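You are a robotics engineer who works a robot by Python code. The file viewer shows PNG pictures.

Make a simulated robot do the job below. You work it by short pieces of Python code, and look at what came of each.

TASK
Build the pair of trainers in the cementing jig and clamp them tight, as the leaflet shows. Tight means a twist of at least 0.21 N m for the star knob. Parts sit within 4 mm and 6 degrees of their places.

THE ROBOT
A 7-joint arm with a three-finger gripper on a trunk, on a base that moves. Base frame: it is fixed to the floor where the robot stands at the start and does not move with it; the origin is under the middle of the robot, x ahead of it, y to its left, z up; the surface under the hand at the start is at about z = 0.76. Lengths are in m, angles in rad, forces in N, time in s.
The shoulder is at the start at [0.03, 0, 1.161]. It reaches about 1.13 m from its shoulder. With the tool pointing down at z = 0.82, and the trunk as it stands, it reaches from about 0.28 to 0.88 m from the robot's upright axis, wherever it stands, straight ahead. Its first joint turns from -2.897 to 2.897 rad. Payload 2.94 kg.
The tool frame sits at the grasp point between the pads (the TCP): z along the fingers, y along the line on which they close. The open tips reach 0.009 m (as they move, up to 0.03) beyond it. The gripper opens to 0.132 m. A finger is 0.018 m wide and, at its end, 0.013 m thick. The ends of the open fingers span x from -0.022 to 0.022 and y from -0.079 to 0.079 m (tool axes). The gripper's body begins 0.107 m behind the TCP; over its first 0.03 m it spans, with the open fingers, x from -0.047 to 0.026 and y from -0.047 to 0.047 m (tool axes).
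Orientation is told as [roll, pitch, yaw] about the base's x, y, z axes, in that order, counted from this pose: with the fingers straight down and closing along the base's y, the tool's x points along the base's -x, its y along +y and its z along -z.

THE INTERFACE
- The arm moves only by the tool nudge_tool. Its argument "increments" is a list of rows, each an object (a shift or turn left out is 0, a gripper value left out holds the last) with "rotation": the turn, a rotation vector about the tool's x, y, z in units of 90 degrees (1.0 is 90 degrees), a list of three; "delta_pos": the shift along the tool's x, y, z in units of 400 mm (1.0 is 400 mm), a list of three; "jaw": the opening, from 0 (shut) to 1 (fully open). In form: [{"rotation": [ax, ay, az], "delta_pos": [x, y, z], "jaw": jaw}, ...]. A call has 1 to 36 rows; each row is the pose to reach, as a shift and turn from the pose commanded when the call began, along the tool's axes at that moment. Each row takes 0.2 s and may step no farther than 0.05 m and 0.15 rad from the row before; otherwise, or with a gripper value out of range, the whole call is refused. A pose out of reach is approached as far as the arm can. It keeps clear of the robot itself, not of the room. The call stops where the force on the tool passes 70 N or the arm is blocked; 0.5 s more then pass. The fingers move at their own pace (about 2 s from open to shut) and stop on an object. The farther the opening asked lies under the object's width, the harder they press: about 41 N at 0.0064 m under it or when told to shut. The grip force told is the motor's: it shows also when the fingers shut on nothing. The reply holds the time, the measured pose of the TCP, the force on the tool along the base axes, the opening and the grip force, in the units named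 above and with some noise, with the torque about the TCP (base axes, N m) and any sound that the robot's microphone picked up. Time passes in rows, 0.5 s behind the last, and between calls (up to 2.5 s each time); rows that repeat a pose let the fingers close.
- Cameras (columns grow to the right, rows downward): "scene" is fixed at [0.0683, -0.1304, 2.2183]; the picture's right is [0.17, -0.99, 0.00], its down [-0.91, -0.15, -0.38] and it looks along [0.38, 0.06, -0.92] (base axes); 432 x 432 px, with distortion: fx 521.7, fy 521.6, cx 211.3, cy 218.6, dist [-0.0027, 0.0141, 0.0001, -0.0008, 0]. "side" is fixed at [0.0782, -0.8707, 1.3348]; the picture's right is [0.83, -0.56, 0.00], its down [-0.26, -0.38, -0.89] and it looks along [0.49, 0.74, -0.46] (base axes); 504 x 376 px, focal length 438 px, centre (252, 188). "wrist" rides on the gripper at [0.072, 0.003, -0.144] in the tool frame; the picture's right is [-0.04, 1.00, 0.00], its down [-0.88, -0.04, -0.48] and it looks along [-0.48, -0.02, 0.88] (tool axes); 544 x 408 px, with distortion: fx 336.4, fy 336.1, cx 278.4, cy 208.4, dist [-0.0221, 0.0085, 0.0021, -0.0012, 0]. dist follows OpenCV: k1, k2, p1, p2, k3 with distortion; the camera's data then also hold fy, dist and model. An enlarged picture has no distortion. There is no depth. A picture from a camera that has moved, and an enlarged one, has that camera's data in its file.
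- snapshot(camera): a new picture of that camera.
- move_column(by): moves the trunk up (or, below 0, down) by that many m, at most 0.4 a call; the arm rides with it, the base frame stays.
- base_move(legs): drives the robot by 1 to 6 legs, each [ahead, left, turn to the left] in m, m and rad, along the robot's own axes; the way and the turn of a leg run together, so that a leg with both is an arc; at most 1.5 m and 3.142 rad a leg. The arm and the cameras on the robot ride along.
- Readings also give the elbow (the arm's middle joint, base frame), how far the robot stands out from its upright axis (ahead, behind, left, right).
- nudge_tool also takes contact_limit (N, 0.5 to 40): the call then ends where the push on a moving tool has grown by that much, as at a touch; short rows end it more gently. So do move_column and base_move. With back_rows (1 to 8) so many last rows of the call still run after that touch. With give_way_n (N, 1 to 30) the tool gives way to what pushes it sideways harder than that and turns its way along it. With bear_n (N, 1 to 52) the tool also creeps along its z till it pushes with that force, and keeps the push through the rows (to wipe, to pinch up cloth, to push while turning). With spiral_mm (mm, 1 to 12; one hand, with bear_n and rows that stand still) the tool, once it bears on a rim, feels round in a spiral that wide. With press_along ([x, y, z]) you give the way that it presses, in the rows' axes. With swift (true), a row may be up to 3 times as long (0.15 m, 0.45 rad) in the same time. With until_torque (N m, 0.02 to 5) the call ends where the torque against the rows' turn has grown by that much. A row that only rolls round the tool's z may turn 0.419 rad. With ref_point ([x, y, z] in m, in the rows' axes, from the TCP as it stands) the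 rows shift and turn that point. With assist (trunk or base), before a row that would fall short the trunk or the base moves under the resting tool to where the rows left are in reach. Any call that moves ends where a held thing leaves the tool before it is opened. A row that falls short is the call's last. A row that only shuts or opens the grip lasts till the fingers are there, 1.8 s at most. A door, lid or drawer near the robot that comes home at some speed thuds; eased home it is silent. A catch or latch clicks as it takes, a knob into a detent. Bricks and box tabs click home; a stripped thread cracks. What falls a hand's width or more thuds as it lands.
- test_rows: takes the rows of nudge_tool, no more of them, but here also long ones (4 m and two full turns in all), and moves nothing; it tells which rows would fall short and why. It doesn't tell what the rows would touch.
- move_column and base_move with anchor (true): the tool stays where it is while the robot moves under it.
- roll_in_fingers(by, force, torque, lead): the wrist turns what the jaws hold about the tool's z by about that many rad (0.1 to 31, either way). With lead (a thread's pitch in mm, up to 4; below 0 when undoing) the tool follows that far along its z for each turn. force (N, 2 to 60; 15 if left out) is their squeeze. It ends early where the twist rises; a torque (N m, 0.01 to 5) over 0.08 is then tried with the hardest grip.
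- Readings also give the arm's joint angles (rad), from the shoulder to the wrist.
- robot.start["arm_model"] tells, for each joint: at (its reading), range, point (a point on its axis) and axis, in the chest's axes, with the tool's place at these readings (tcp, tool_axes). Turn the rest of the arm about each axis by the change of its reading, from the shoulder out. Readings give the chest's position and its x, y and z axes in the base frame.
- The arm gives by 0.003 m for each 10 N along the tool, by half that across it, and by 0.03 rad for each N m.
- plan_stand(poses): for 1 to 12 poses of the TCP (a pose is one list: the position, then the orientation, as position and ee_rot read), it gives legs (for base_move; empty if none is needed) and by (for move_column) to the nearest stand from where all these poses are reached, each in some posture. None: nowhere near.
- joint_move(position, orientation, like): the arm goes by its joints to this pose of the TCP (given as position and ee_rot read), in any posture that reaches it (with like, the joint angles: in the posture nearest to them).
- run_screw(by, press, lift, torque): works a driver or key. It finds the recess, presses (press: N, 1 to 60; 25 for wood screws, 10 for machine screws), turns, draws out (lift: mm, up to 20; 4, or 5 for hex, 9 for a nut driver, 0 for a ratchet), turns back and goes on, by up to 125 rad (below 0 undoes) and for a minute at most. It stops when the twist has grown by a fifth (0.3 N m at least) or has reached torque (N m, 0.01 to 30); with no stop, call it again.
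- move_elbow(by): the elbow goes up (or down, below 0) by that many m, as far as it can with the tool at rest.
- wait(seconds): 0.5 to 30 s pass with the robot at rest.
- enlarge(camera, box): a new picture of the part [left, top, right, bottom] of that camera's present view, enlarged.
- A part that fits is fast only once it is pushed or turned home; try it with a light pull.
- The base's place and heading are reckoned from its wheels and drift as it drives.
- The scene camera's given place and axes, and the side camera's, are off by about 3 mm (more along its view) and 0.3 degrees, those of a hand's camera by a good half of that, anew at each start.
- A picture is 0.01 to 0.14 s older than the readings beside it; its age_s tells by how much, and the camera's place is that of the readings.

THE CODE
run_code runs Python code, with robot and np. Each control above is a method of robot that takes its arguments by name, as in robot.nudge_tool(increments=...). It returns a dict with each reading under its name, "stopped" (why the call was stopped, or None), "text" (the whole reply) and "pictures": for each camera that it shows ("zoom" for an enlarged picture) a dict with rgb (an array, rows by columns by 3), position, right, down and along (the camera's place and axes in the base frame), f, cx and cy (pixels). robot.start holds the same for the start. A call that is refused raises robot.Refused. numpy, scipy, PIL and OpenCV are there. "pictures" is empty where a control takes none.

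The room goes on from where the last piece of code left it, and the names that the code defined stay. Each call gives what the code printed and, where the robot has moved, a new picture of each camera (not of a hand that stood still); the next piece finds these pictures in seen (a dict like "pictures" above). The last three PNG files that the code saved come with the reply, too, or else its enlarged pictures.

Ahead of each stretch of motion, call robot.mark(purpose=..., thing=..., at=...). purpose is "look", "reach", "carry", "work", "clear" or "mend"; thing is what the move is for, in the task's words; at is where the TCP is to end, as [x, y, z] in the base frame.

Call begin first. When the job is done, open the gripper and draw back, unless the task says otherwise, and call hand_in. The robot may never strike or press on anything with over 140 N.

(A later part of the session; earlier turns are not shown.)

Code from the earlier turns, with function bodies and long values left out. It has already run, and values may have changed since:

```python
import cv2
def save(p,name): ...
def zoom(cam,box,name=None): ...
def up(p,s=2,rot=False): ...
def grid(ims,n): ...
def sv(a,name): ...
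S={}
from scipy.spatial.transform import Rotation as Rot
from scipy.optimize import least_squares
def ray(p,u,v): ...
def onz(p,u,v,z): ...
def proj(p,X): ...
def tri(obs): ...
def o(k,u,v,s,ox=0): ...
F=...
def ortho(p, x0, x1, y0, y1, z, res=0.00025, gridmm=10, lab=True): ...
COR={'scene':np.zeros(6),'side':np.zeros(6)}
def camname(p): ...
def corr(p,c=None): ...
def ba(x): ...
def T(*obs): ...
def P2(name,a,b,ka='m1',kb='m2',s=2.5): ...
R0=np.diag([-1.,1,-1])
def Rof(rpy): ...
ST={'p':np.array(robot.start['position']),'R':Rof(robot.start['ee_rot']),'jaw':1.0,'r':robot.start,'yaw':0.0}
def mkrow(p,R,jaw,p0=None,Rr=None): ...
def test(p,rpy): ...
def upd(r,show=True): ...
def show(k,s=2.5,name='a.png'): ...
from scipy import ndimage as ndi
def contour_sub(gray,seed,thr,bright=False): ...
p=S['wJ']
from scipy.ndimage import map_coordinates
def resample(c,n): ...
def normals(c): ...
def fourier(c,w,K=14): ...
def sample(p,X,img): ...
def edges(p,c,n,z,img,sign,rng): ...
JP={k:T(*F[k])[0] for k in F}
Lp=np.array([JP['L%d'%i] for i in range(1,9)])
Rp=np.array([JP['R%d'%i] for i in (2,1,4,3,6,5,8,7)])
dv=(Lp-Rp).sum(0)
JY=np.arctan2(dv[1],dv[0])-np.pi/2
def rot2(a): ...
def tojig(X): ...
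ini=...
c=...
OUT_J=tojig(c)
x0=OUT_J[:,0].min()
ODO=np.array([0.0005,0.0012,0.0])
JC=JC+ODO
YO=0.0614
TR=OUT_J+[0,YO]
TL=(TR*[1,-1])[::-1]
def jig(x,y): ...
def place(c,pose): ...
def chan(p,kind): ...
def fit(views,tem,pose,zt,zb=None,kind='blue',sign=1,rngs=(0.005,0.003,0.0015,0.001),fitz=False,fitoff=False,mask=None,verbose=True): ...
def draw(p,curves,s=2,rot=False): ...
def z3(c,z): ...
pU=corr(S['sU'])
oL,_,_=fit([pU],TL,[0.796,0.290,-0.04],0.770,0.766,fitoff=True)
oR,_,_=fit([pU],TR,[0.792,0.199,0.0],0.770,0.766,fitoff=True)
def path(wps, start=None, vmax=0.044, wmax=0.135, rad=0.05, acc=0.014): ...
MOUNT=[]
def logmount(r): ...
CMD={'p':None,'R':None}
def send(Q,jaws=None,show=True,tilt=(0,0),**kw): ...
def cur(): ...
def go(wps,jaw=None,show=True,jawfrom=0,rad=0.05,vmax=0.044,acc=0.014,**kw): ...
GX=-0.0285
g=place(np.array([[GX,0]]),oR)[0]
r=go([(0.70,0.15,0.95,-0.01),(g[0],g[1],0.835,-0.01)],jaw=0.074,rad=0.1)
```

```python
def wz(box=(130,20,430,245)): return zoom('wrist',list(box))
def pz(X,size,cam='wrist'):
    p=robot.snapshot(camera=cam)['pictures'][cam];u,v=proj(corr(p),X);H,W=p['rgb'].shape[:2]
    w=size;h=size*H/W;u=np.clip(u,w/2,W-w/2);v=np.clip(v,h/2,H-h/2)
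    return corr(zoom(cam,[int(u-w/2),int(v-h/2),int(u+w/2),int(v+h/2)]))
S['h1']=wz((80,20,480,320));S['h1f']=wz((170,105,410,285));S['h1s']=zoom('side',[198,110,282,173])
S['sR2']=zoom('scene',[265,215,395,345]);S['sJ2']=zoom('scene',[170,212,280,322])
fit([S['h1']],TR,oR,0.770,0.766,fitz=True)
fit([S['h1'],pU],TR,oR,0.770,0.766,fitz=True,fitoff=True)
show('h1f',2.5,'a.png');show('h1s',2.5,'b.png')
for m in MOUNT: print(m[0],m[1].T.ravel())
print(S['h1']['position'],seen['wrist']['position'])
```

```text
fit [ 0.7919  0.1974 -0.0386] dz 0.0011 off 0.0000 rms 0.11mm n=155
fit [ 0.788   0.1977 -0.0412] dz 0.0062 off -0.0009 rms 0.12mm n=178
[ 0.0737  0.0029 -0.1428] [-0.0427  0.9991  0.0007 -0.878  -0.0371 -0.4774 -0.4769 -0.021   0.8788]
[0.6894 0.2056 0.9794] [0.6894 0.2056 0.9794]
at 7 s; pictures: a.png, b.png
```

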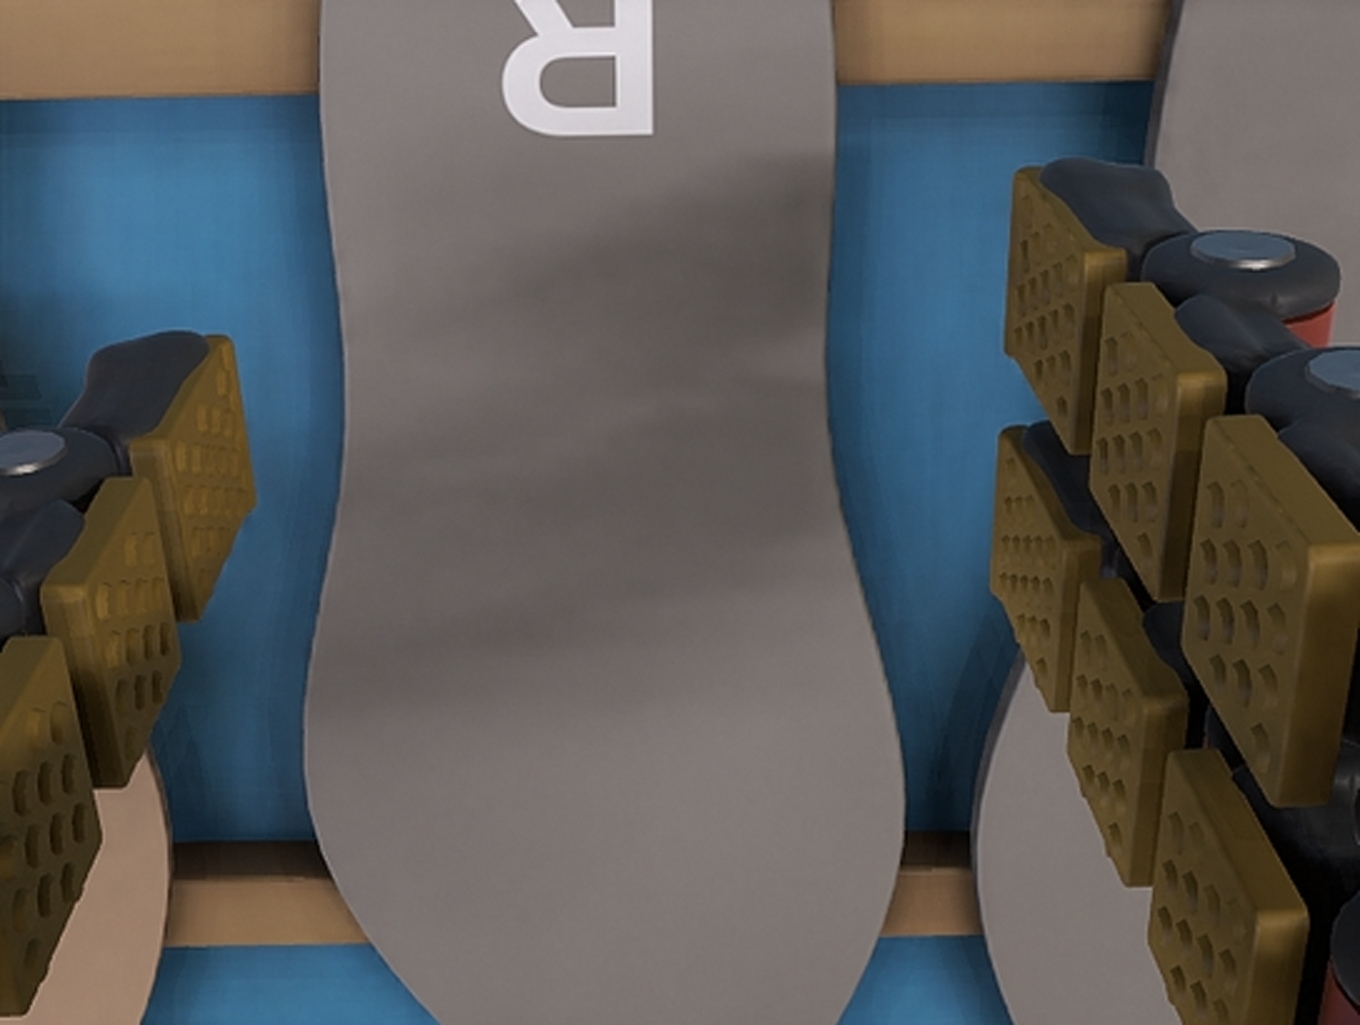

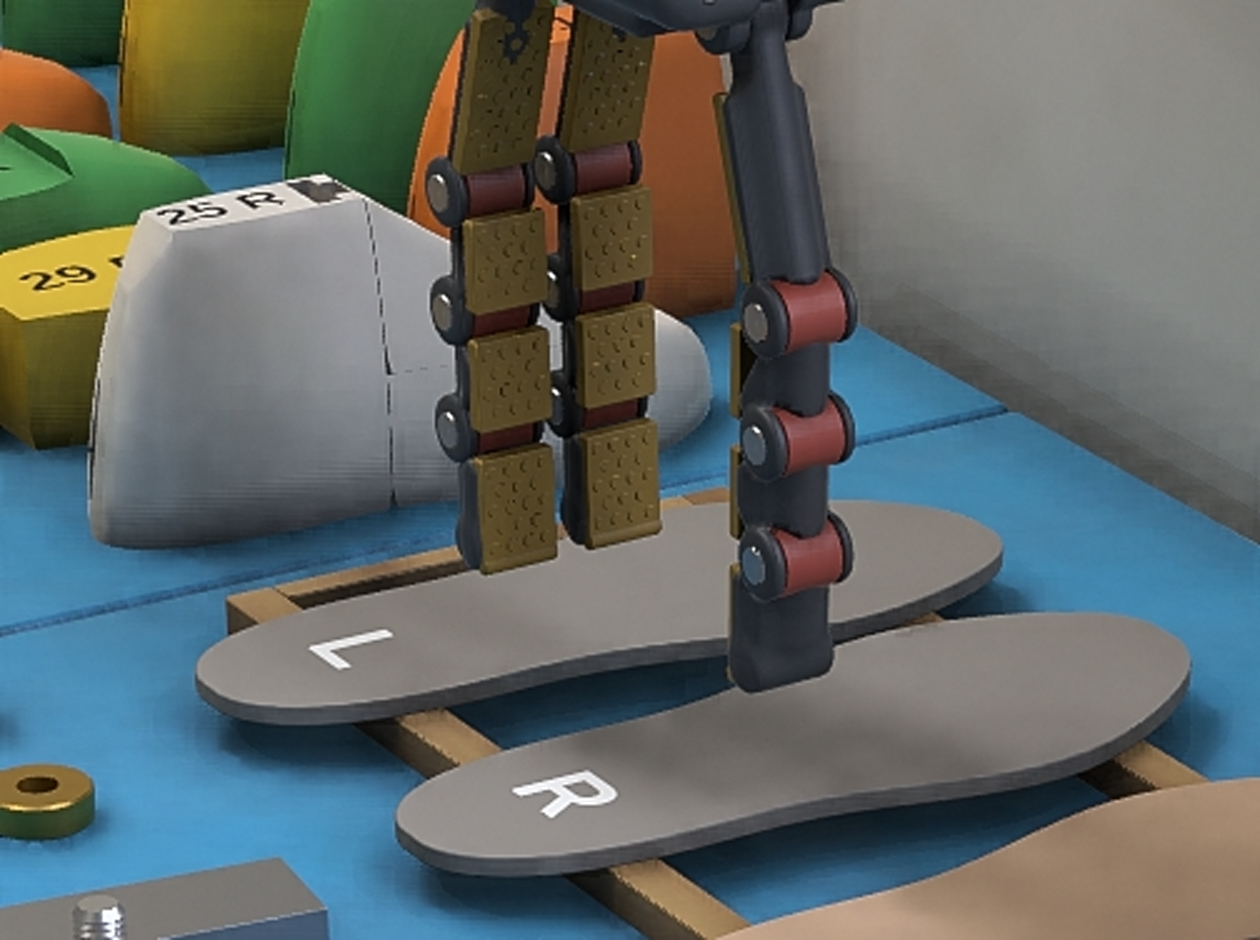

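```python
def logmount2(r,p):
    R=Rof(r['ee_rot']);MOUNT.append((R.T@(p['position']-np.array(r['position'])),R.T@np.stack([p['right'],p['down'],p['along']],1)))
logmount2({'position':[0.4576,-0.2797,1.1615],'ee_rot':[0.002,0.003,0.0]},S['wJ1']);logmount2(ST['r'],S['h1'])
for m in MOUNT: print(m[0],m[1].T.ravel())
MR=Rot.from_matrix([m[1] for m in MOUNT]).mean().as_matrix();MP=np.array([0.0724,0.003,-0.1436])
def toolpose(p):
    C=np.stack([p['right'],p['down'],p['along']],1);R=Rot.from_matrix(C@MR.T).as_matrix()
    return p['position']-R@MP,R
def rpy(R): return Rot.from_matrix(R@R0).as_euler('xyz')
for k in('wJ','wJ1','h1'):
    t,R=toolpose(S[k]);print(t,rpy(R))
def intool(p):
    q=dict(p);q['position']=MP.copy();q['right'],q['down'],q['along']=MR.T;return q
pt=intool(S['h1f'])
for z in(0.024,0.027,0.030):
    print(z,[ (onz(pt,u/2.5,v/2.5,z)[:2]*1000).round(1).tolist() for u,v in[(232,340),(257,500),(1015,172),(1006,350),(1000,432),(990,585)]])
t,R=toolpose(S['h1f'])
for a,b in [((1015,172),(486,573)),((1006,350),(557,555)),((1000,432),(590,548)),((990,585),(662,532))]:
    X,e=T(o('h1f',*a,2.5),o('h1s',*b,2.5));print(R.T@(X-t),e)
pt=intool(S['wJ1']);print([(onz(pt,u/2.5,v/2.5,0.008)[:2]*1000).round(1).tolist() for u,v in[(757,722),(724,938)]])
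pt=intool(S['wR']);print([(onz(pt,u/2.5,v/2.5,0.008)[:2]*1000).round(1).tolist() for u,v in[(473,732),(514,900)]])
```

```text
[ 0.0737  0.0029 -0.1428] [-0.0427  0.9991  0.0007 -0.878  -0.0371 -0.4774 -0.4769 -0.021   0.8788]
[ 0.0734  0.0043 -0.1422] [-0.0431  0.9991  0.0004 -0.8774 -0.0376 -0.4783 -0.4779 -0.021   0.8782]
[ 0.0722  0.0055 -0.1435] [-0.0432  0.9991  0.0012 -0.8796 -0.0375 -0.4743 -0.4737 -0.0215  0.8805]
[ 0.4275 -0.2181  1.1607] [0.001  0.0022 0.0003]
[ 0.4568 -0.2784  1.1602] [ 0.0023  0.001  -0.0001]
[0.7619 0.202  0.8359] [ 0.0017 -0.0012 -0.0122]
0.024 [[9.8, -35.6], [-6.9, -35.5], [22.7, 36.9], [5.7, 37.1], [-2.7, 37.0], [-19.5, 36.9]]
0.027 [[8.7, -36.3], [-8.3, -36.1], [21.8, 37.5], [4.5, 37.7], [-4.1, 37.6], [-21.1, 37.5]]
0.03 [[7.5, -37.0], [-9.8, -36.8], [20.9, 38.2], [3.3, 38.3], [-5.4, 38.2], [-22.8, 38.1]]
[0.0219 0.0385 0.03  ] [0.9972 0.9972]
[0.0043 0.0386 0.0297] [0.9497 0.9497]
[-0.0041  0.0385  0.0298] [1.1902 1.1902]
[-0.0218  0.0383  0.03  ] [0.8859 0.8859]
[[21.8, 66.4], [3.9, 66.5]]
[[8.8, -65.2], [-8.9, -65.3]]
at 7 s; pictures: none, as the robot has not moved
```

```python
WC=np.array([-0.0002,-0.00065,0.0])
_corr=corr
def corr(p,c=None):
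    if p.get('done'): return p
    if camname(p)=='wrist':
        t,R=toolpose(p);q=dict(p);q['tcp']=t;q['R']=R;q['position']=p['position']+R@WC
    else: q=dict(_corr(p,c))
    q['done']=True
    return q
def sync():
    p=robot.snapshot(camera='wrist')['pictures']['wrist'];t,R=toolpose(p)
    y=rpy(R)[2];y+=2*np.pi*round((CMD.get('yaw',y)-y)/2/np.pi)
    CMD['p']=t;CMD['R']=R;CMD['yaw']=y
    return np.r_[t,rpy(R)[:2],y]
def hold(n,jaw,**kw):
    return send(np.array([cur()]*n),jaw,**kw)
print(sync())
oR,_,_=fit([corr(S['h1'])],TR,oR,0.772,0.768)
g=place(np.array([[GX,0.0003]]),oR)[0];yaw=oR[2]+0.028
r=go([(g[0],g[1],0.796,yaw)],jaw=0.072)
print(sync())
S['h2']=corr(wz((80,0,480,300)));S['h2s']=zoom('side',[198,120,282,183])
fit([S['h2']],TR,oR,0.772,0.768,fitz=True)
show('h2',2,'a.png');show('h2s',2,'b.png')
```

```text
[ 0.7619  0.202   0.8359  0.0017 -0.0012 -0.0122]
fit [ 0.7921  0.1968 -0.0382] dz 0.0000 off 0.0000 rms 0.11mm n=124
t 7.8 stop None p [0.7638, 0.1965, 0.7962] rot [0.0, -0.003, -0.004] F [0.7, 0.6, 1.9] T [0.14, -0.04, -0.08] w 0.0721 ff 0.6
    ["joints allow a turn about the tool's z of: [2.618, -3.316]"]
[ 0.7639  0.1987  0.7969  0.0017 -0.0011 -0.0055]
fit [ 0.7924  0.197  -0.0386] dz -0.0011 off 0.0000 rms 0.11mm n=130
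at 8 s; pictures: scene, wrist, side, a.png, b.png
```

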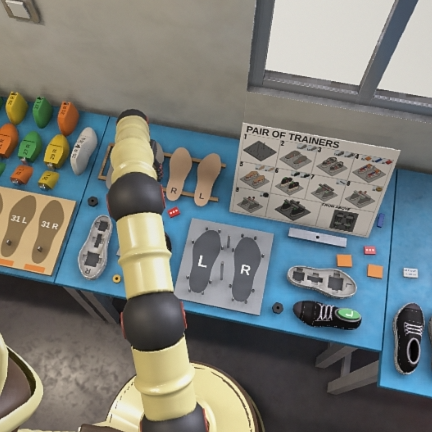

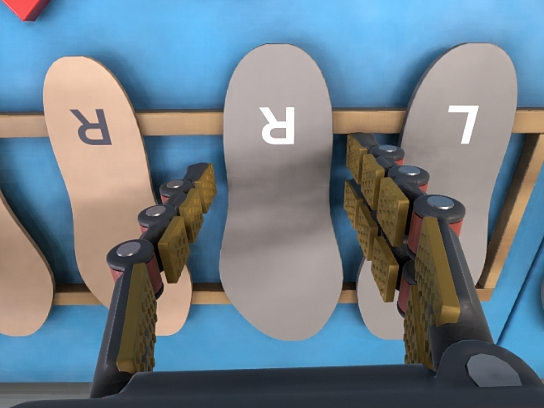

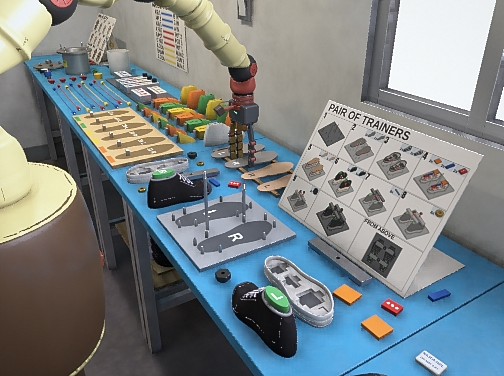

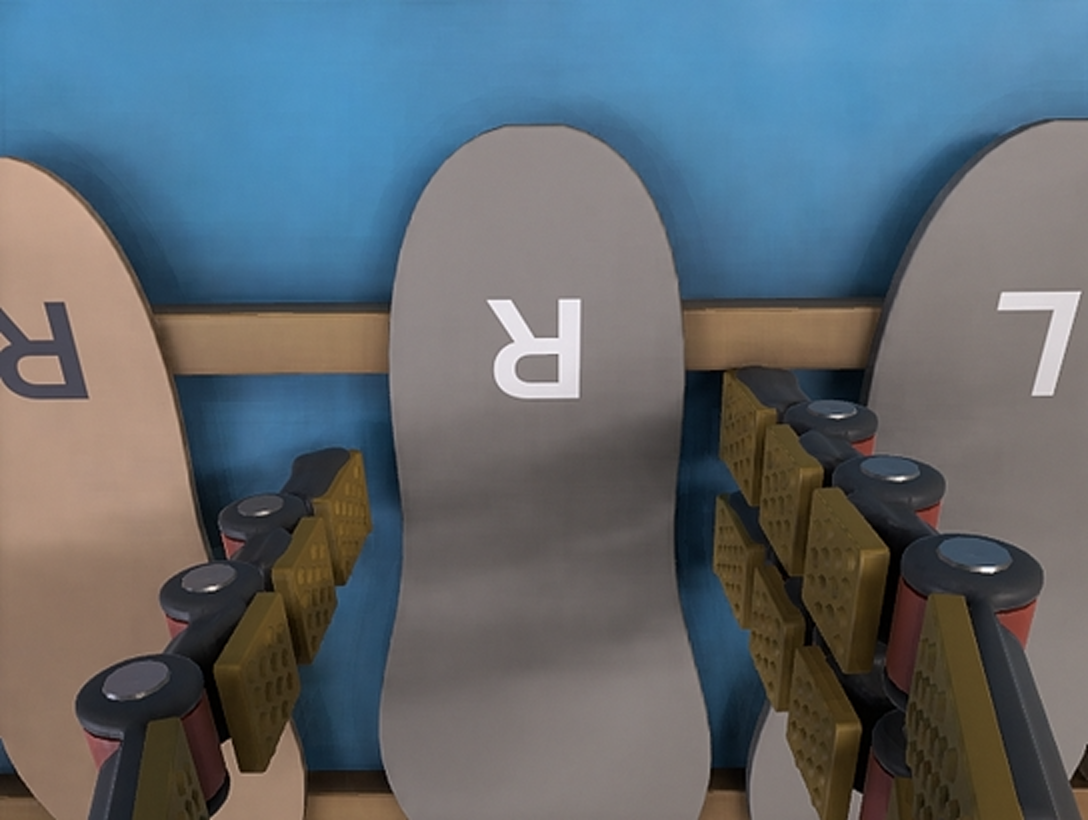

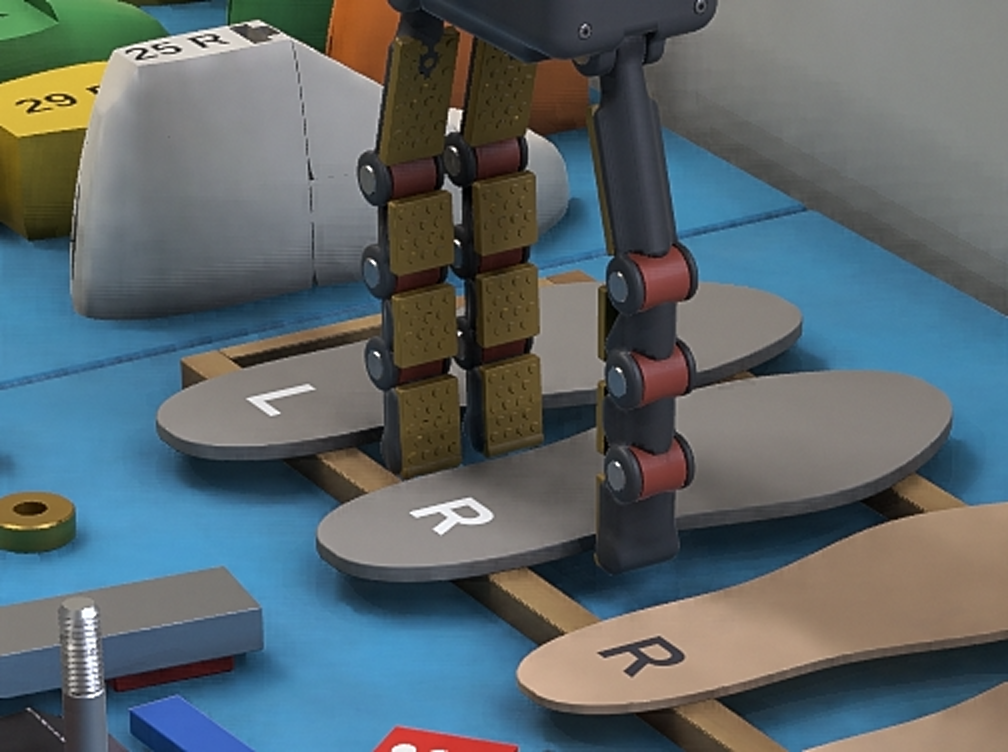

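```python
q=[0.7665,0.1975,0.7958,-0.008]
r=send(np.array([q]*5),[0.072,0.054,0.054,0.054,0.054])
print(sync())
S['h3']=corr(wz((80,0,480,300)));S['h3s']=zoom('side',[198,120,282,183])
fit([S['h3']],TR,oR,0.772,0.768,fitz=True)
show('h3s',2,'b.png')
```

```text
t 9.7 stop None p [0.7653, 0.1955, 0.7952] rot [-0.005, 0.001, -0.014] F [-0.5, -0.8, -0.2] T [0.05, -0.04, 0.04] w 0.0591 ff 23.8
    ['mean force: [-0.01, 0.18, 0.42]', "joints allow a turn about the tool's z of: [2.618, -3.316]"]
[ 0.7657  0.1964  0.7946 -0.0039  0.0026 -0.014 ]
fit [ 0.7913  0.195  -0.0399] dz -0.0010 off 0.0000 rms 0.09mm n=104
at 10 s; pictures: scene, wrist, side, b.png
```

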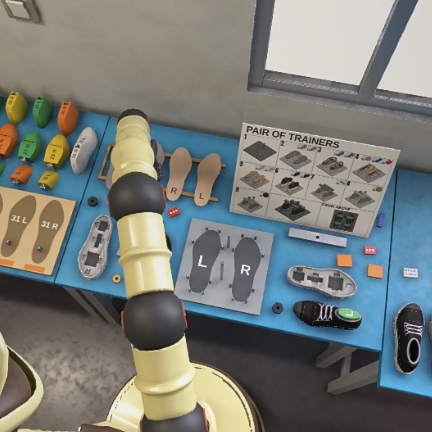

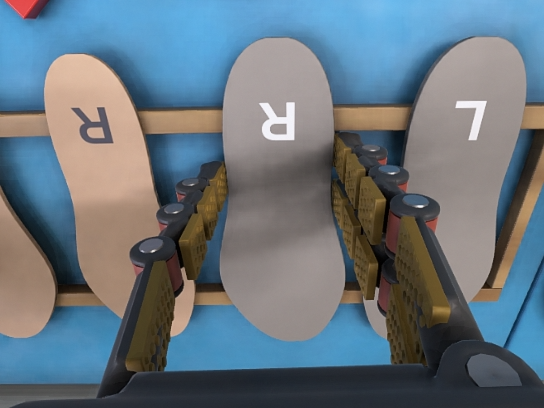

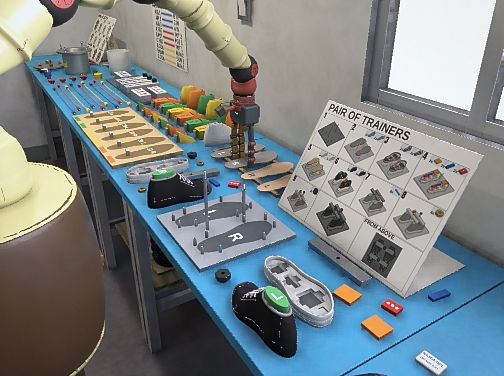

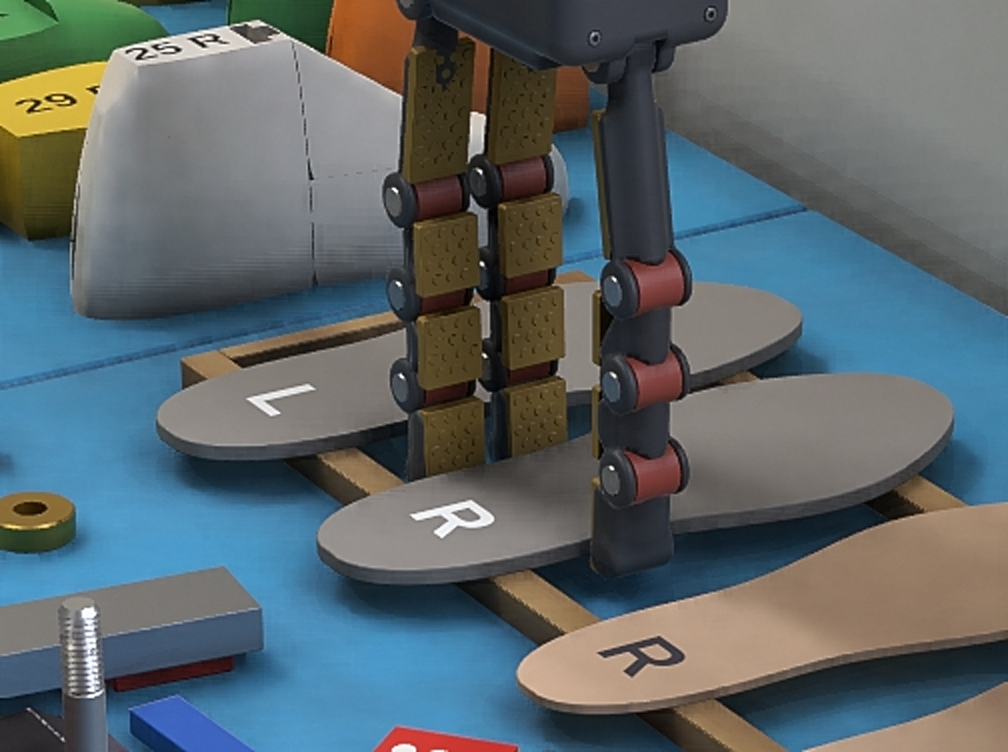

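```python
def onplane(p,u,v,n,d):
    r=ray(p,u,v);oo=np.array(p['position']);n=np.array(n,float);return oo+r*((d-oo@n)/(r@n))
pt=intool(S['h2'])
for u,v in[(877,420),(945,482),(1043,578),(838,410),(890,468),(973,553)]: print(onplane(pt,u/2,v/2,[1,0,0],0.0225)*1000)
for u,v in[(218,515),(160,593),(76,702),(262,505),(207,577),(135,680)]: print(onplane(pt,u/2,v/2,[1,0,0],0.010)*1000)
def sidetool(p,pw):
    q=dict(corr(p));t,R=toolpose(pw);q['position']=R.T@(q['position']-t)
    for k in('right','down','along'):q[k]=R.T@q[k]
    return q
ps_=sidetool(S['g1'],S['wJ1'])
for u,v in[(765,105),(905,363),(900,523),(897,677),(880,838)]: print(onplane(ps_,u/2.5,v/2.5,[1,0,0],0.011)*1000)
for u,v in[(485,66),(376,255),(383,395),(391,527),(428,686)]: print(onplane(ps_,u/2.5,v/2.5,[1,0,0],0.024)*1000)
```

```text
[22.5    55.1464 -5.0512]
[ 22.5     55.9114 -30.597 ]
[ 22.5     55.9595 -57.4556]
[22.5    50.5609  0.549 ]
[ 22.5     50.4334 -24.9846]
[ 22.5     51.0546 -51.1122]
[ 10.     -54.282   -4.1833]
[ 10.     -54.3205 -30.8293]
[ 10.     -54.7224 -56.8156]
[ 10.     -47.6877  -0.6794]
[ 10.     -48.9041 -26.4659]
[ 10.     -49.2869 -52.6537]
[  11.      -40.1282 -109.0307]
[ 11.     -81.7148 -72.9758]
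[ 11.     -81.12   -47.0918]
[ 11.     -81.0545 -21.2655]
[ 11.     -76.822    7.8326]
[  24.       31.5513 -110.2805]
[ 24.      76.5836 -72.7509]
[ 24.      76.2861 -46.5303]
[ 24.      75.4009 -21.0991]
[24.     62.6157  8.1714]
at 10 s; pictures: none, as the robot has not moved
```

```python
def ext(w): return 0.030-(0.0566-np.sqrt(0.0566**2-(w/2-0.022)**2))
def inhand(objpose,tcp):
    d=rot2(-tcp[-1])@(np.array(objpose[:2])-tcp[:2]);return np.r_[d,objpose[2]-tcp[-1]]
def tcp_for(target,ih):
    yaw=target[2]-ih[2];return np.r_[np.array(target[:2])-rot2(yaw)@ih[:2],yaw]
c=sync();ih=inhand([0.7913,0.195,-0.0399],c);print(ih)
SLOT={'R':np.r_[jig(0,-YO),JY],'L':np.r_[jig(0,YO),JY]}
t=tcp_for(SLOT['R'],ih);print(t)
robot.mark(purpose='carry',thing='right outsole',at=[t[0],t[1],0.8])
r=go([(c[0],c[1],0.88,c[-1]),(0.53,0.0,0.99,t[2]),(t[0],t[1],0.99,t[2]),(t[0],t[1],0.832,t[2])],rad=[0.05,0.06,0.035])
print(sync())
S['j1']=corr(wz((0,0,544,408)));S['j1z']=corr(wz((140,0,440,225)));S['j1z2']=corr(wz((140,160,440,385)));S['j1s']=zoom('side',[150,160,300,272])
show('j1z',2,'a.png');show('j1z2',2,'b.png');show('j1s',2,'c.png')
```

```text
[ 0.0256 -0.0011 -0.0259]
[ 0.4916 -0.1446 -0.0126]
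t 14.5 stop None p [0.4939, -0.1457, 0.8308] rot [-0.004, 0.003, -0.013] F [-0.2, 0.7, -0.6] T [-0.01, 0.04, -0.02] w 0.0591 ff 22.8
    ["joints allow a turn about the tool's z of: [3.142, -2.793]"]
[ 0.4933 -0.1448  0.8322 -0.0018  0.0036 -0.0123]
at 15 s; pictures: scene, wrist, side, a.png, b.png, c.png
```

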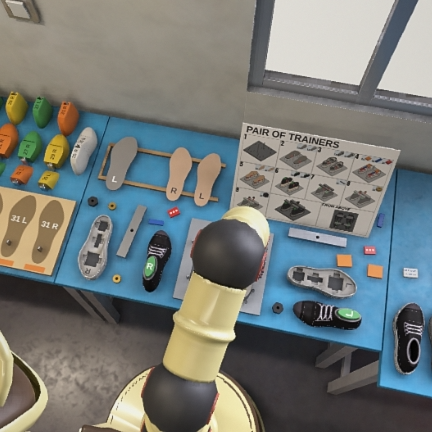

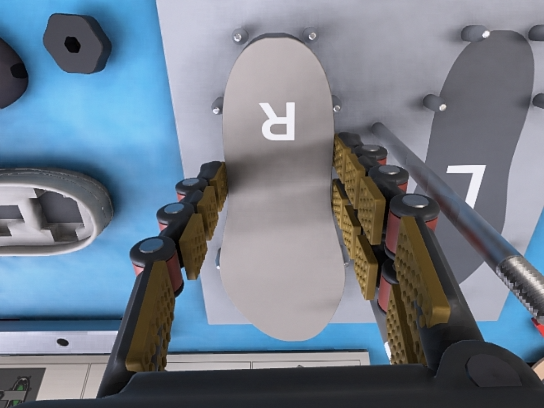

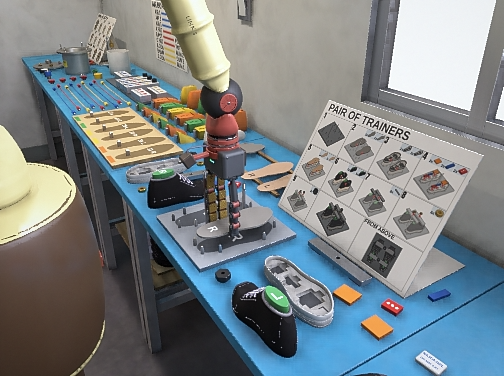

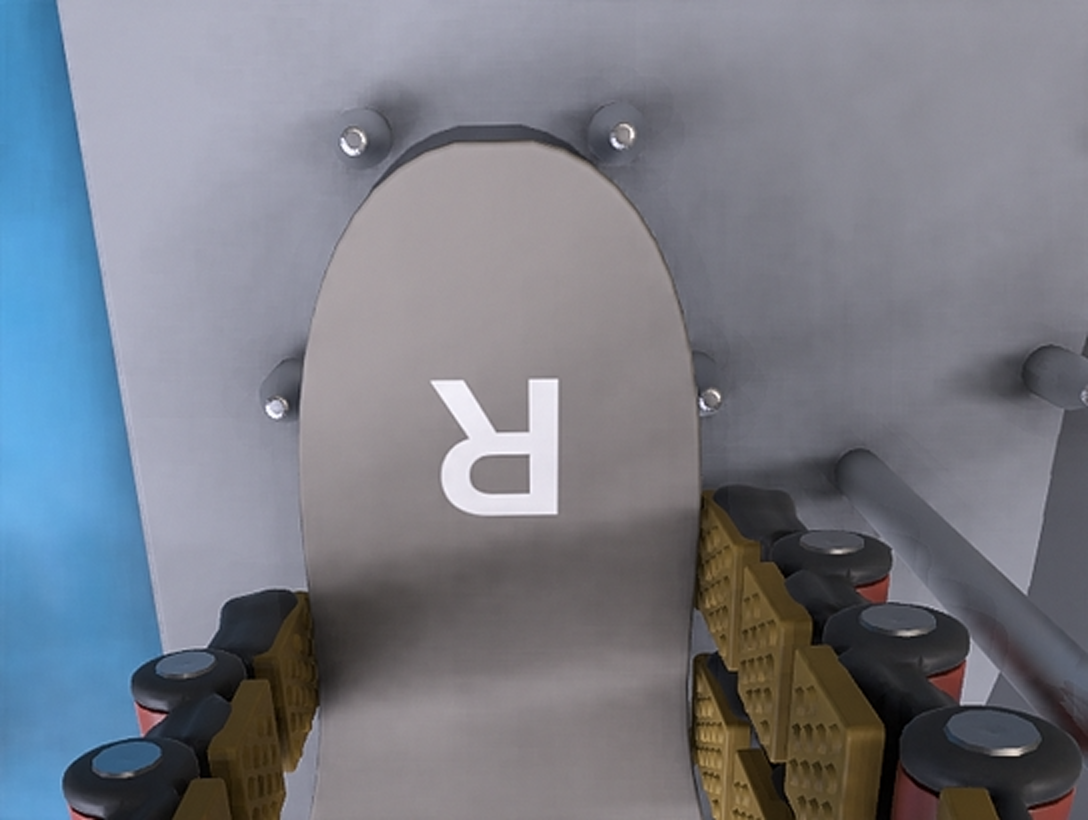

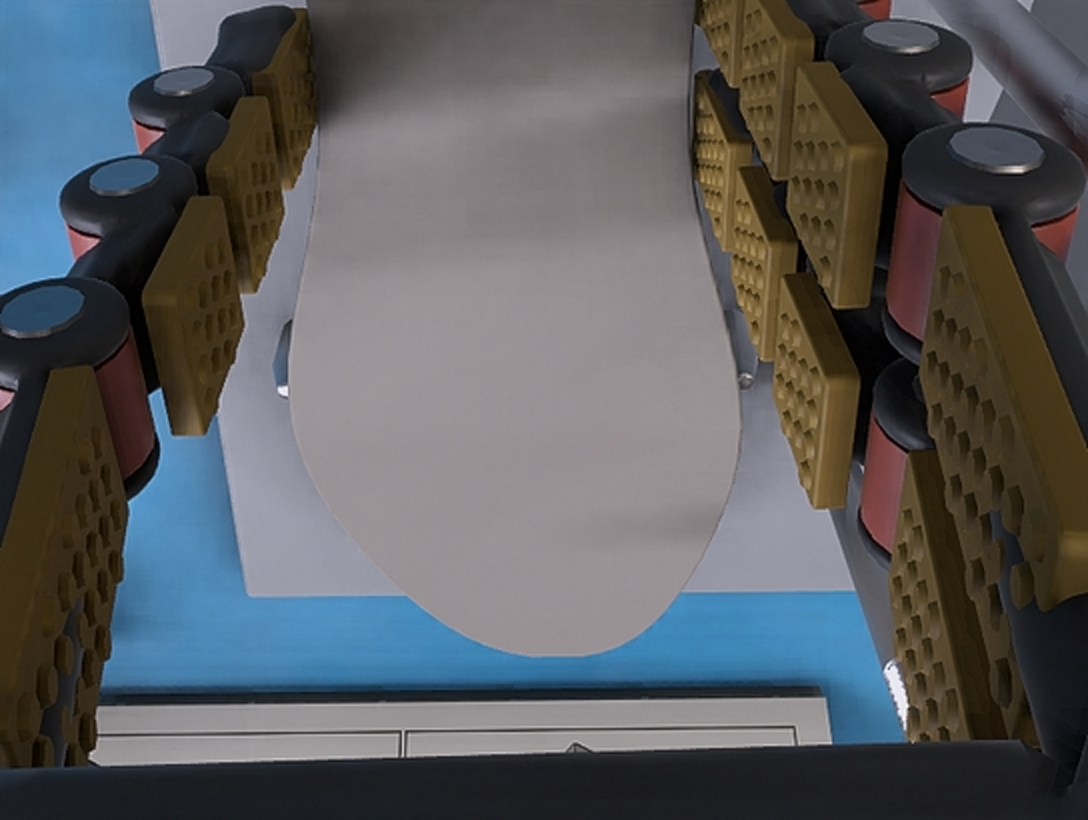

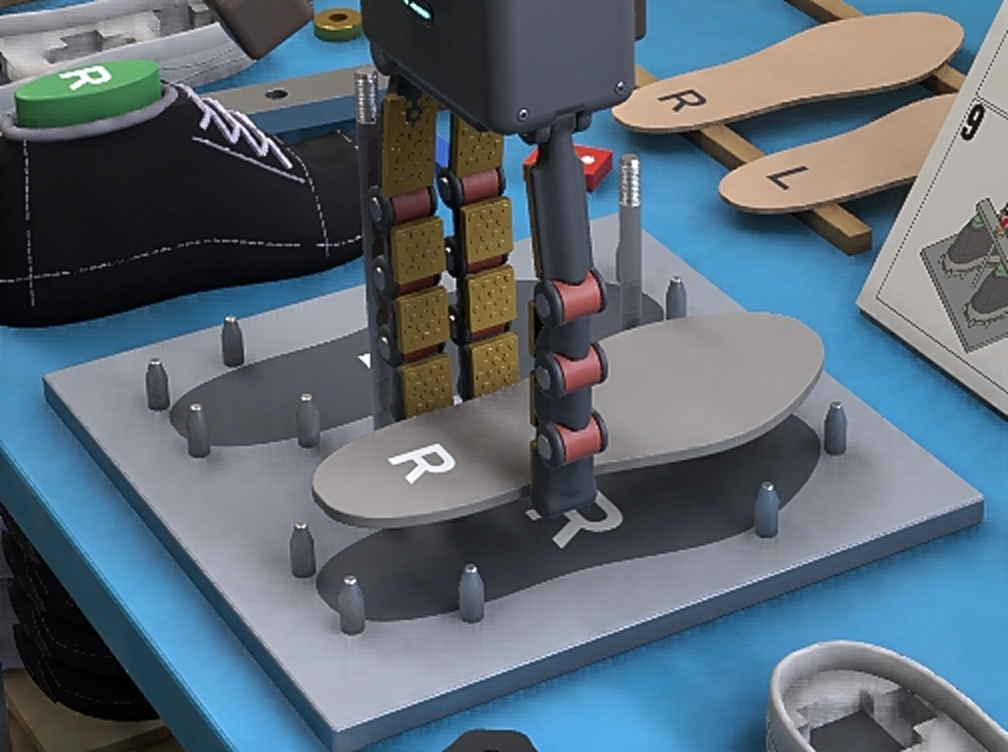

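```python
JL={k:np.r_[(JP[k][:2]-(JC-ODO)[:2])@rot2(JY),JP[k][2]-0.7875] for k in F if k[0] in 'LR' and len(k)==2}
for i,j in zip(range(1,9),(2,1,4,3,6,5,8,7)):
    m=(JL['L%d'%i]+JL['R%d'%j]*[1,-1,1])/2;m[2]=0;JL['L%d'%i]=m;JL['R%d'%j]=m*[1,-1,1]
def jigfit(obs,x0=None,fixz=None):
    def f(x):
        r=[]
        for k,p,u,v in obs:
            X=np.r_[x[:2]+rot2(x[2])@JL[k][:2],(x[3] if fixz is None else fixz)+JL[k][2]];r+=list(proj(p,X)-[u,v])
        return np.array(r)
    s=least_squares(f,[JC[0],JC[1],JY,0.789],x_scale=0.001);print('jig',s.x,'res',np.abs(s.fun).max().round(2));return s.x
ob=[('R1',S['j1z'],353/2,140/2),('R2',S['j1z'],622/2,135/2),('R3',S['j1z'],276/2,407/2),('R4',S['j1z'],710/2,399/2),('R5',S['j1z2'],283/2,391/2),('R6',S['j1z2'],746/2,381/2)]
x=jigfit(ob);print(JC,JY)
c=sync()
fit([S['j1']],TR,place(np.array([ih[:2]]),[c[0],c[1],c[-1]])[0].tolist()+[c[-1]+ih[2]],c[2]-0.0236,kind='gray',sign=0,rngs=(0.0015,0.001),fitz=True)
```

```text
jig [ 0.5202 -0.0853 -0.0379  0.7887] res 1.22
[ 0.5196 -0.0846  0.7875] -0.03853305166425569
fit [ 0.5192 -0.1465 -0.0388] dz -0.0014 off 0.0000 rms 0.11mm n=70
at 15 s; pictures: none, as the robot has not moved
```

```python
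def setjig(x):
    global JC,JY,SLOT
    JC=np.r_[x[:2],x[3]];JY=x[2];SLOT={'R':np.r_[jig(0,-YO),JY],'L':np.r_[jig(0,YO),JY]}
setjig(x)
ih=inhand([0.5192,-0.1465,-0.0388],c);t=tcp_for(SLOT['R'],ih);print(ih,t)
def down(t,zs,**kw): return send(np.array([[t[0],t[1],z,t[-1]] for z in zs]),None,**kw)
r=down(t,[0.826,0.820,0.815,0.810,0.806,0.802,0.7995,0.798,0.7965,0.795],contact_limit=5)
print(sync())
S['j2']=corr(wz((80,0,480,300)));S['j2s']=zoom('side',[180,190,280,265])
show('j2',2,'a.png');show('j2s',2,'b.png')
```

```text
[ 0.0259 -0.0013 -0.0265] [ 0.492  -0.145  -0.0114]
t 16.7 stop stopped in row 8: the force on the tool changed by as much as was asked; the commanded pose now lies on the row's line, as far along as the tool got p [0.492, -0.1466, 0.8029] rot [-0.002, -0.007, -0.011] F [-0.7, -0.1, 0.0] T [-0.02, 0.05, 0.03] w 0.0591 ff 22.9
    ["joints allow a turn about the tool's z of: [3.142, -2.793]", "stopped in row 8: the force on the tool changed by as much as was asked; the commanded pose now lies on the row's line, as far along as the tool got"]
[ 0.4928 -0.1459  0.8011 -0.0009 -0.0036 -0.0133]
at 17 s; pictures: scene, wrist, side, a.png, b.png
```

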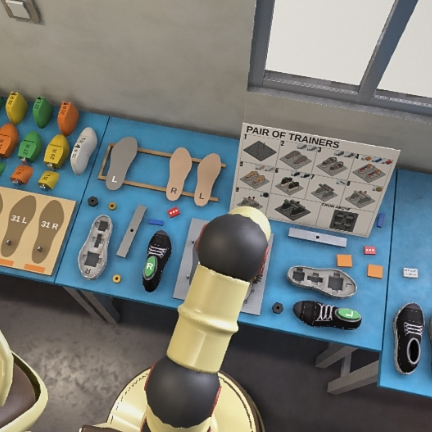

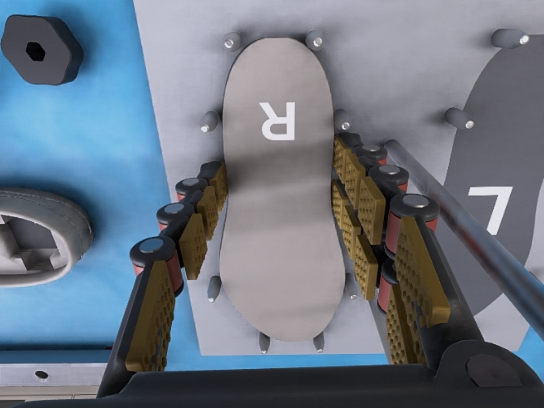

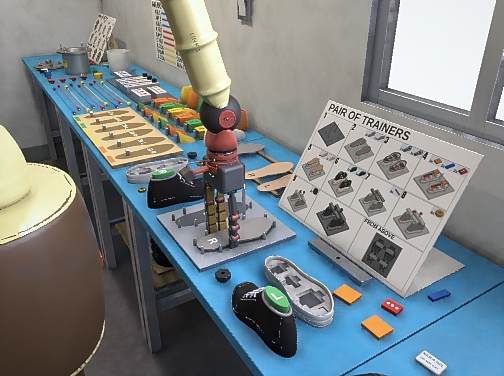

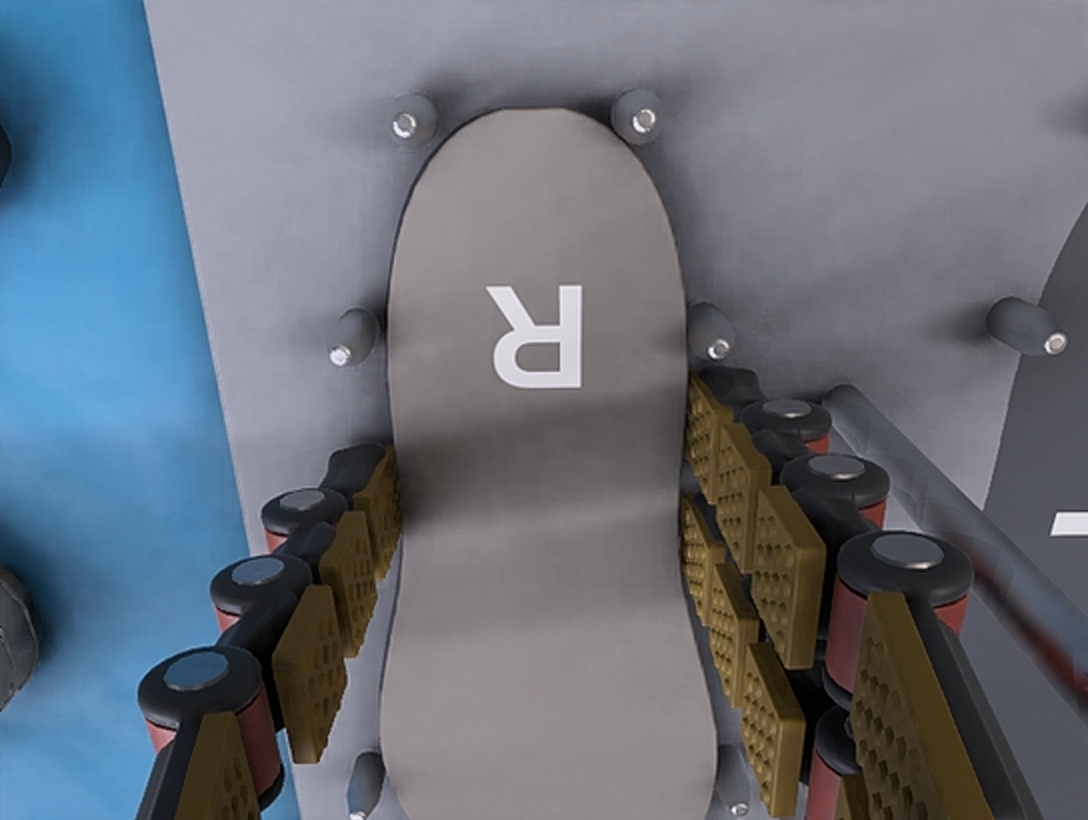

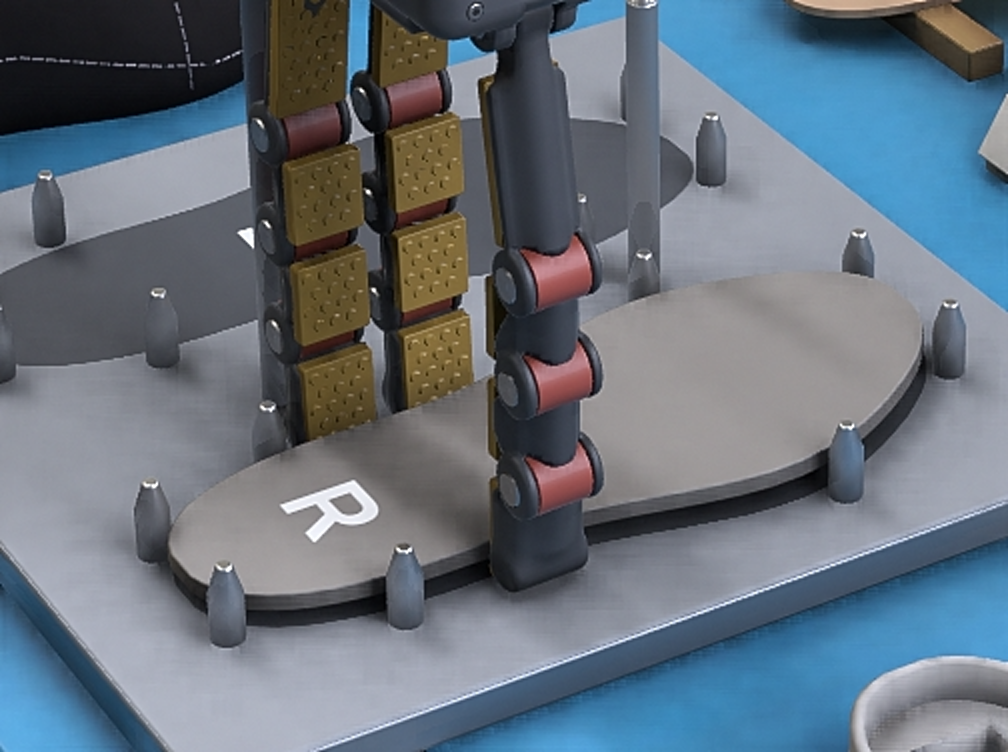

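```python
ob2=[('R1',S['j2'],404/2,124/2),('R2',S['j2'],644/2,119/2),('R3',S['j2'],340/2,355/2),('R4',S['j2'],718/2,348/2),('R6',S['j2'],739/2,808/2),('L3',S['j2'],1055/2,343/2)]
x2=jigfit(ob2);x3=jigfit(ob+ob2)
c=sync();print(fit([S['j2']],TR,SLOT['R'],c[2]-0.025,kind='gray',sign=0,rngs=(0.0015,0.001),fitz=True))
js=corr(S['j2s'])
xs=jigfit([(k,js,u/2,v/2) for k,u,v in[('R1',223,565),('R2',150,483),('R3',403,547),('R4',267,404),('R5',848,425),('R6',644,253),('R7',950,302),('R8',859,232),('L3',158,291),('L4',46,174),('L7',711,116)]],fixz=x3[3])
js['position']=js['position']+np.r_[x3[:2]-xs[:2],0]
t_,R_=toolpose(S['j2'])
for zz in(0.027,0.030,0.033):
    print(zz,[proj(js,t_+R_@np.array([a,b,zz])).round(0)*2 for a,b in[(0.009,-0.0425),(-0.009,-0.0425),(0.009,-0.0295)]])
print('pin base R3',proj(js,np.r_[jig(*JL['R3'][:2])+[-0.002,-0.0035],0.768])*2)
```

```text
jig [ 0.5215 -0.0867 -0.0388  0.7879] res 0.64
jig [ 0.5209 -0.086  -0.0389  0.7878] res 3.56
fit [ 0.5188 -0.1474 -0.0402] dz -0.0014 off 0.0000 rms 0.10mm n=110
(array([ 0.5188, -0.1474, -0.0402]), np.float64(-0.0014447186687327666), 0)
jig [ 0.5193 -0.0851 -0.04    0.789 ] res 0.96
0.027 [array([522., 588.]), array([592., 562.]), array([492., 560.])]
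0.03 [array([522., 600.]), array([592., 574.]), array([492., 570.])]
0.033 [array([522., 610.]), array([592., 584.]), array([492., 582.])]
pin base R3 [402.6485 633.8766]
at 17 s; pictures: none, as the robot has not moved
```

```python
setjig(x3)
c=sync()
r=down([c[0]+0.0002,c[1]-0.0005,c[-1]],[0.8000,0.799,0.798,0.797,0.796,0.795],contact_limit=6)
print(sync())
S['j3s']=zoom('side',[180,190,280,265]);show('j3s',2,'b.png')
```

```text
t 18.1 stop stopped in row 4: the force on the tool changed by as much as was asked; the commanded pose now lies on the row's line, as far along as the tool got p [0.4929, -0.1471, 0.8011] rot [0.001, 0.0, -0.005] F [-0.3, -0.2, 0.1] T [-0.01, 0.01, -0.03] w 0.0591 ff 23.8
    ["joints allow a turn about the tool's z of: [3.142, -2.793]", "stopped in row 4: the force on the tool changed by as much as was asked; the commanded pose now lies on the row's line, as far along as the tool got"]
[ 0.4931 -0.1465  0.8017 -0.0001  0.0024 -0.0048]
at 18 s; pictures: scene, wrist, side, b.png
```

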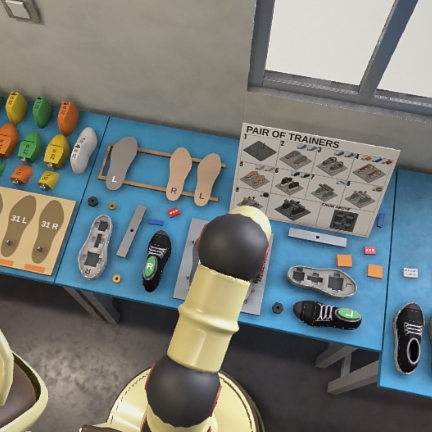

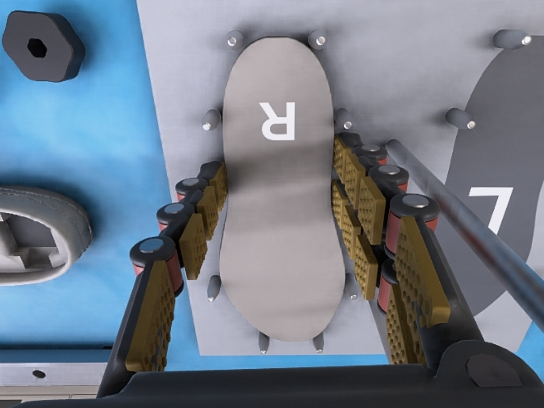

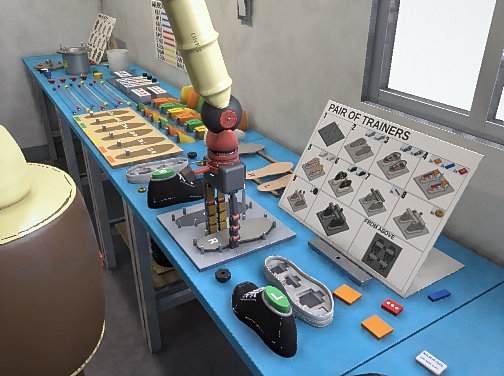

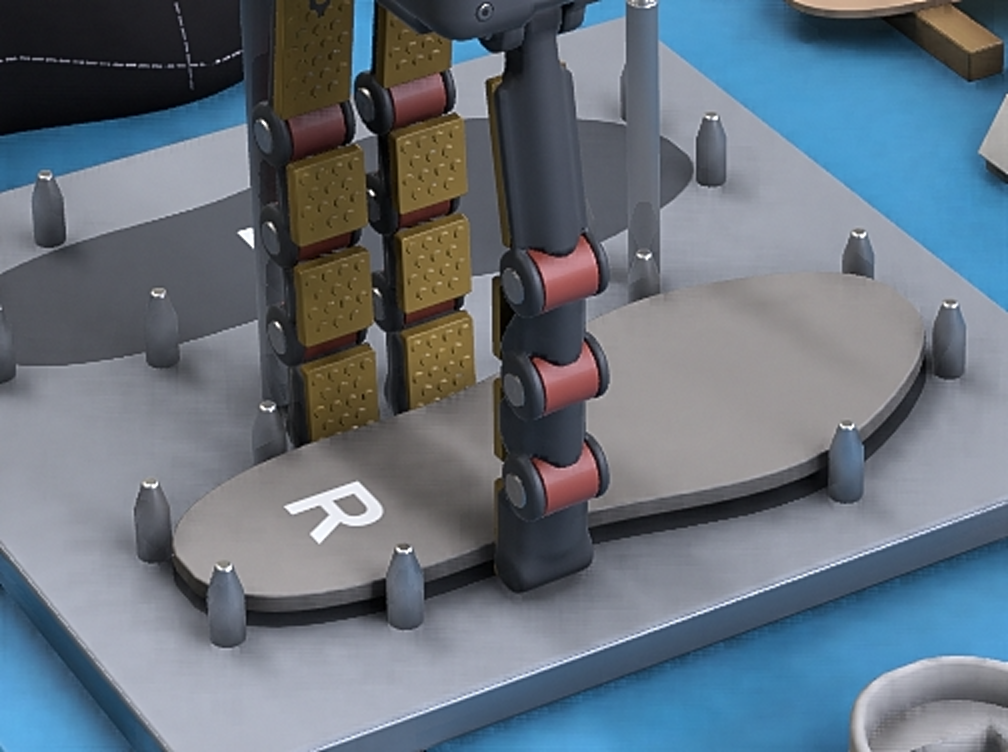

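```python
S['j3']=corr(wz((80,0,480,300)))
c=sync()
robot.mark(purpose='clear',thing='right outsole',at=[c[0],c[1],0.97])
hold(2,0.066)
g=place(np.array([[GX+0.003,0.0003]]),oL+[0.001,-0.003,0])[0];yaw=oL[2]+0.028
robot.mark(purpose='reach',thing='left outsole',at=[g[0],g[1],0.797])
r=go([(c[0],c[1],0.985,c[-1]),(0.56,0.02,0.985,yaw),(g[0],g[1],0.89,yaw),(g[0],g[1],0.815,yaw)],rad=[0.03,0.08,0.05])
print(sync())
S['h4']=corr(wz((80,0,480,300)));S['h4s']=zoom('side',[190,115,274,178]);S['j4s']=zoom('side',[180,190,280,265])
oLw=fit([S['h4']],TL,oL+[0.001,-0.003,0],0.771,0.767,fitz=True)
show('h4',2,'a.png');show('j4s',2,'b.png');show('h4s',2,'c.png')
```

```text
t 19.1 stop None p [0.4926, -0.147, 0.8007] rot [0.001, 0.0, -0.005] F [-0.2, 0.7, 0.5] T [0.0, 0.01, -0.01] w 0.0658 ff 0.0
    ["joints allow a turn about the tool's z of: [3.142, -2.793]"]
t 24.4 stop None p [0.7709, 0.2886, 0.8164] rot [0.001, -0.003, -0.015] F [0.1, 0.9, 0.3] T [-0.02, -0.03, -0.02] w 0.0658 ff 0.0
    ["joints allow a turn about the tool's z of: [2.443, -3.491]"]
[ 0.7694  0.2892  0.8165  0.0011 -0.0031 -0.0138]
fit [ 0.7942  0.287  -0.0387] dz 0.0009 off 0.0000 rms 0.09mm n=149
at 24 s; pictures: scene, wrist, side, a.png, b.png, c.png
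```

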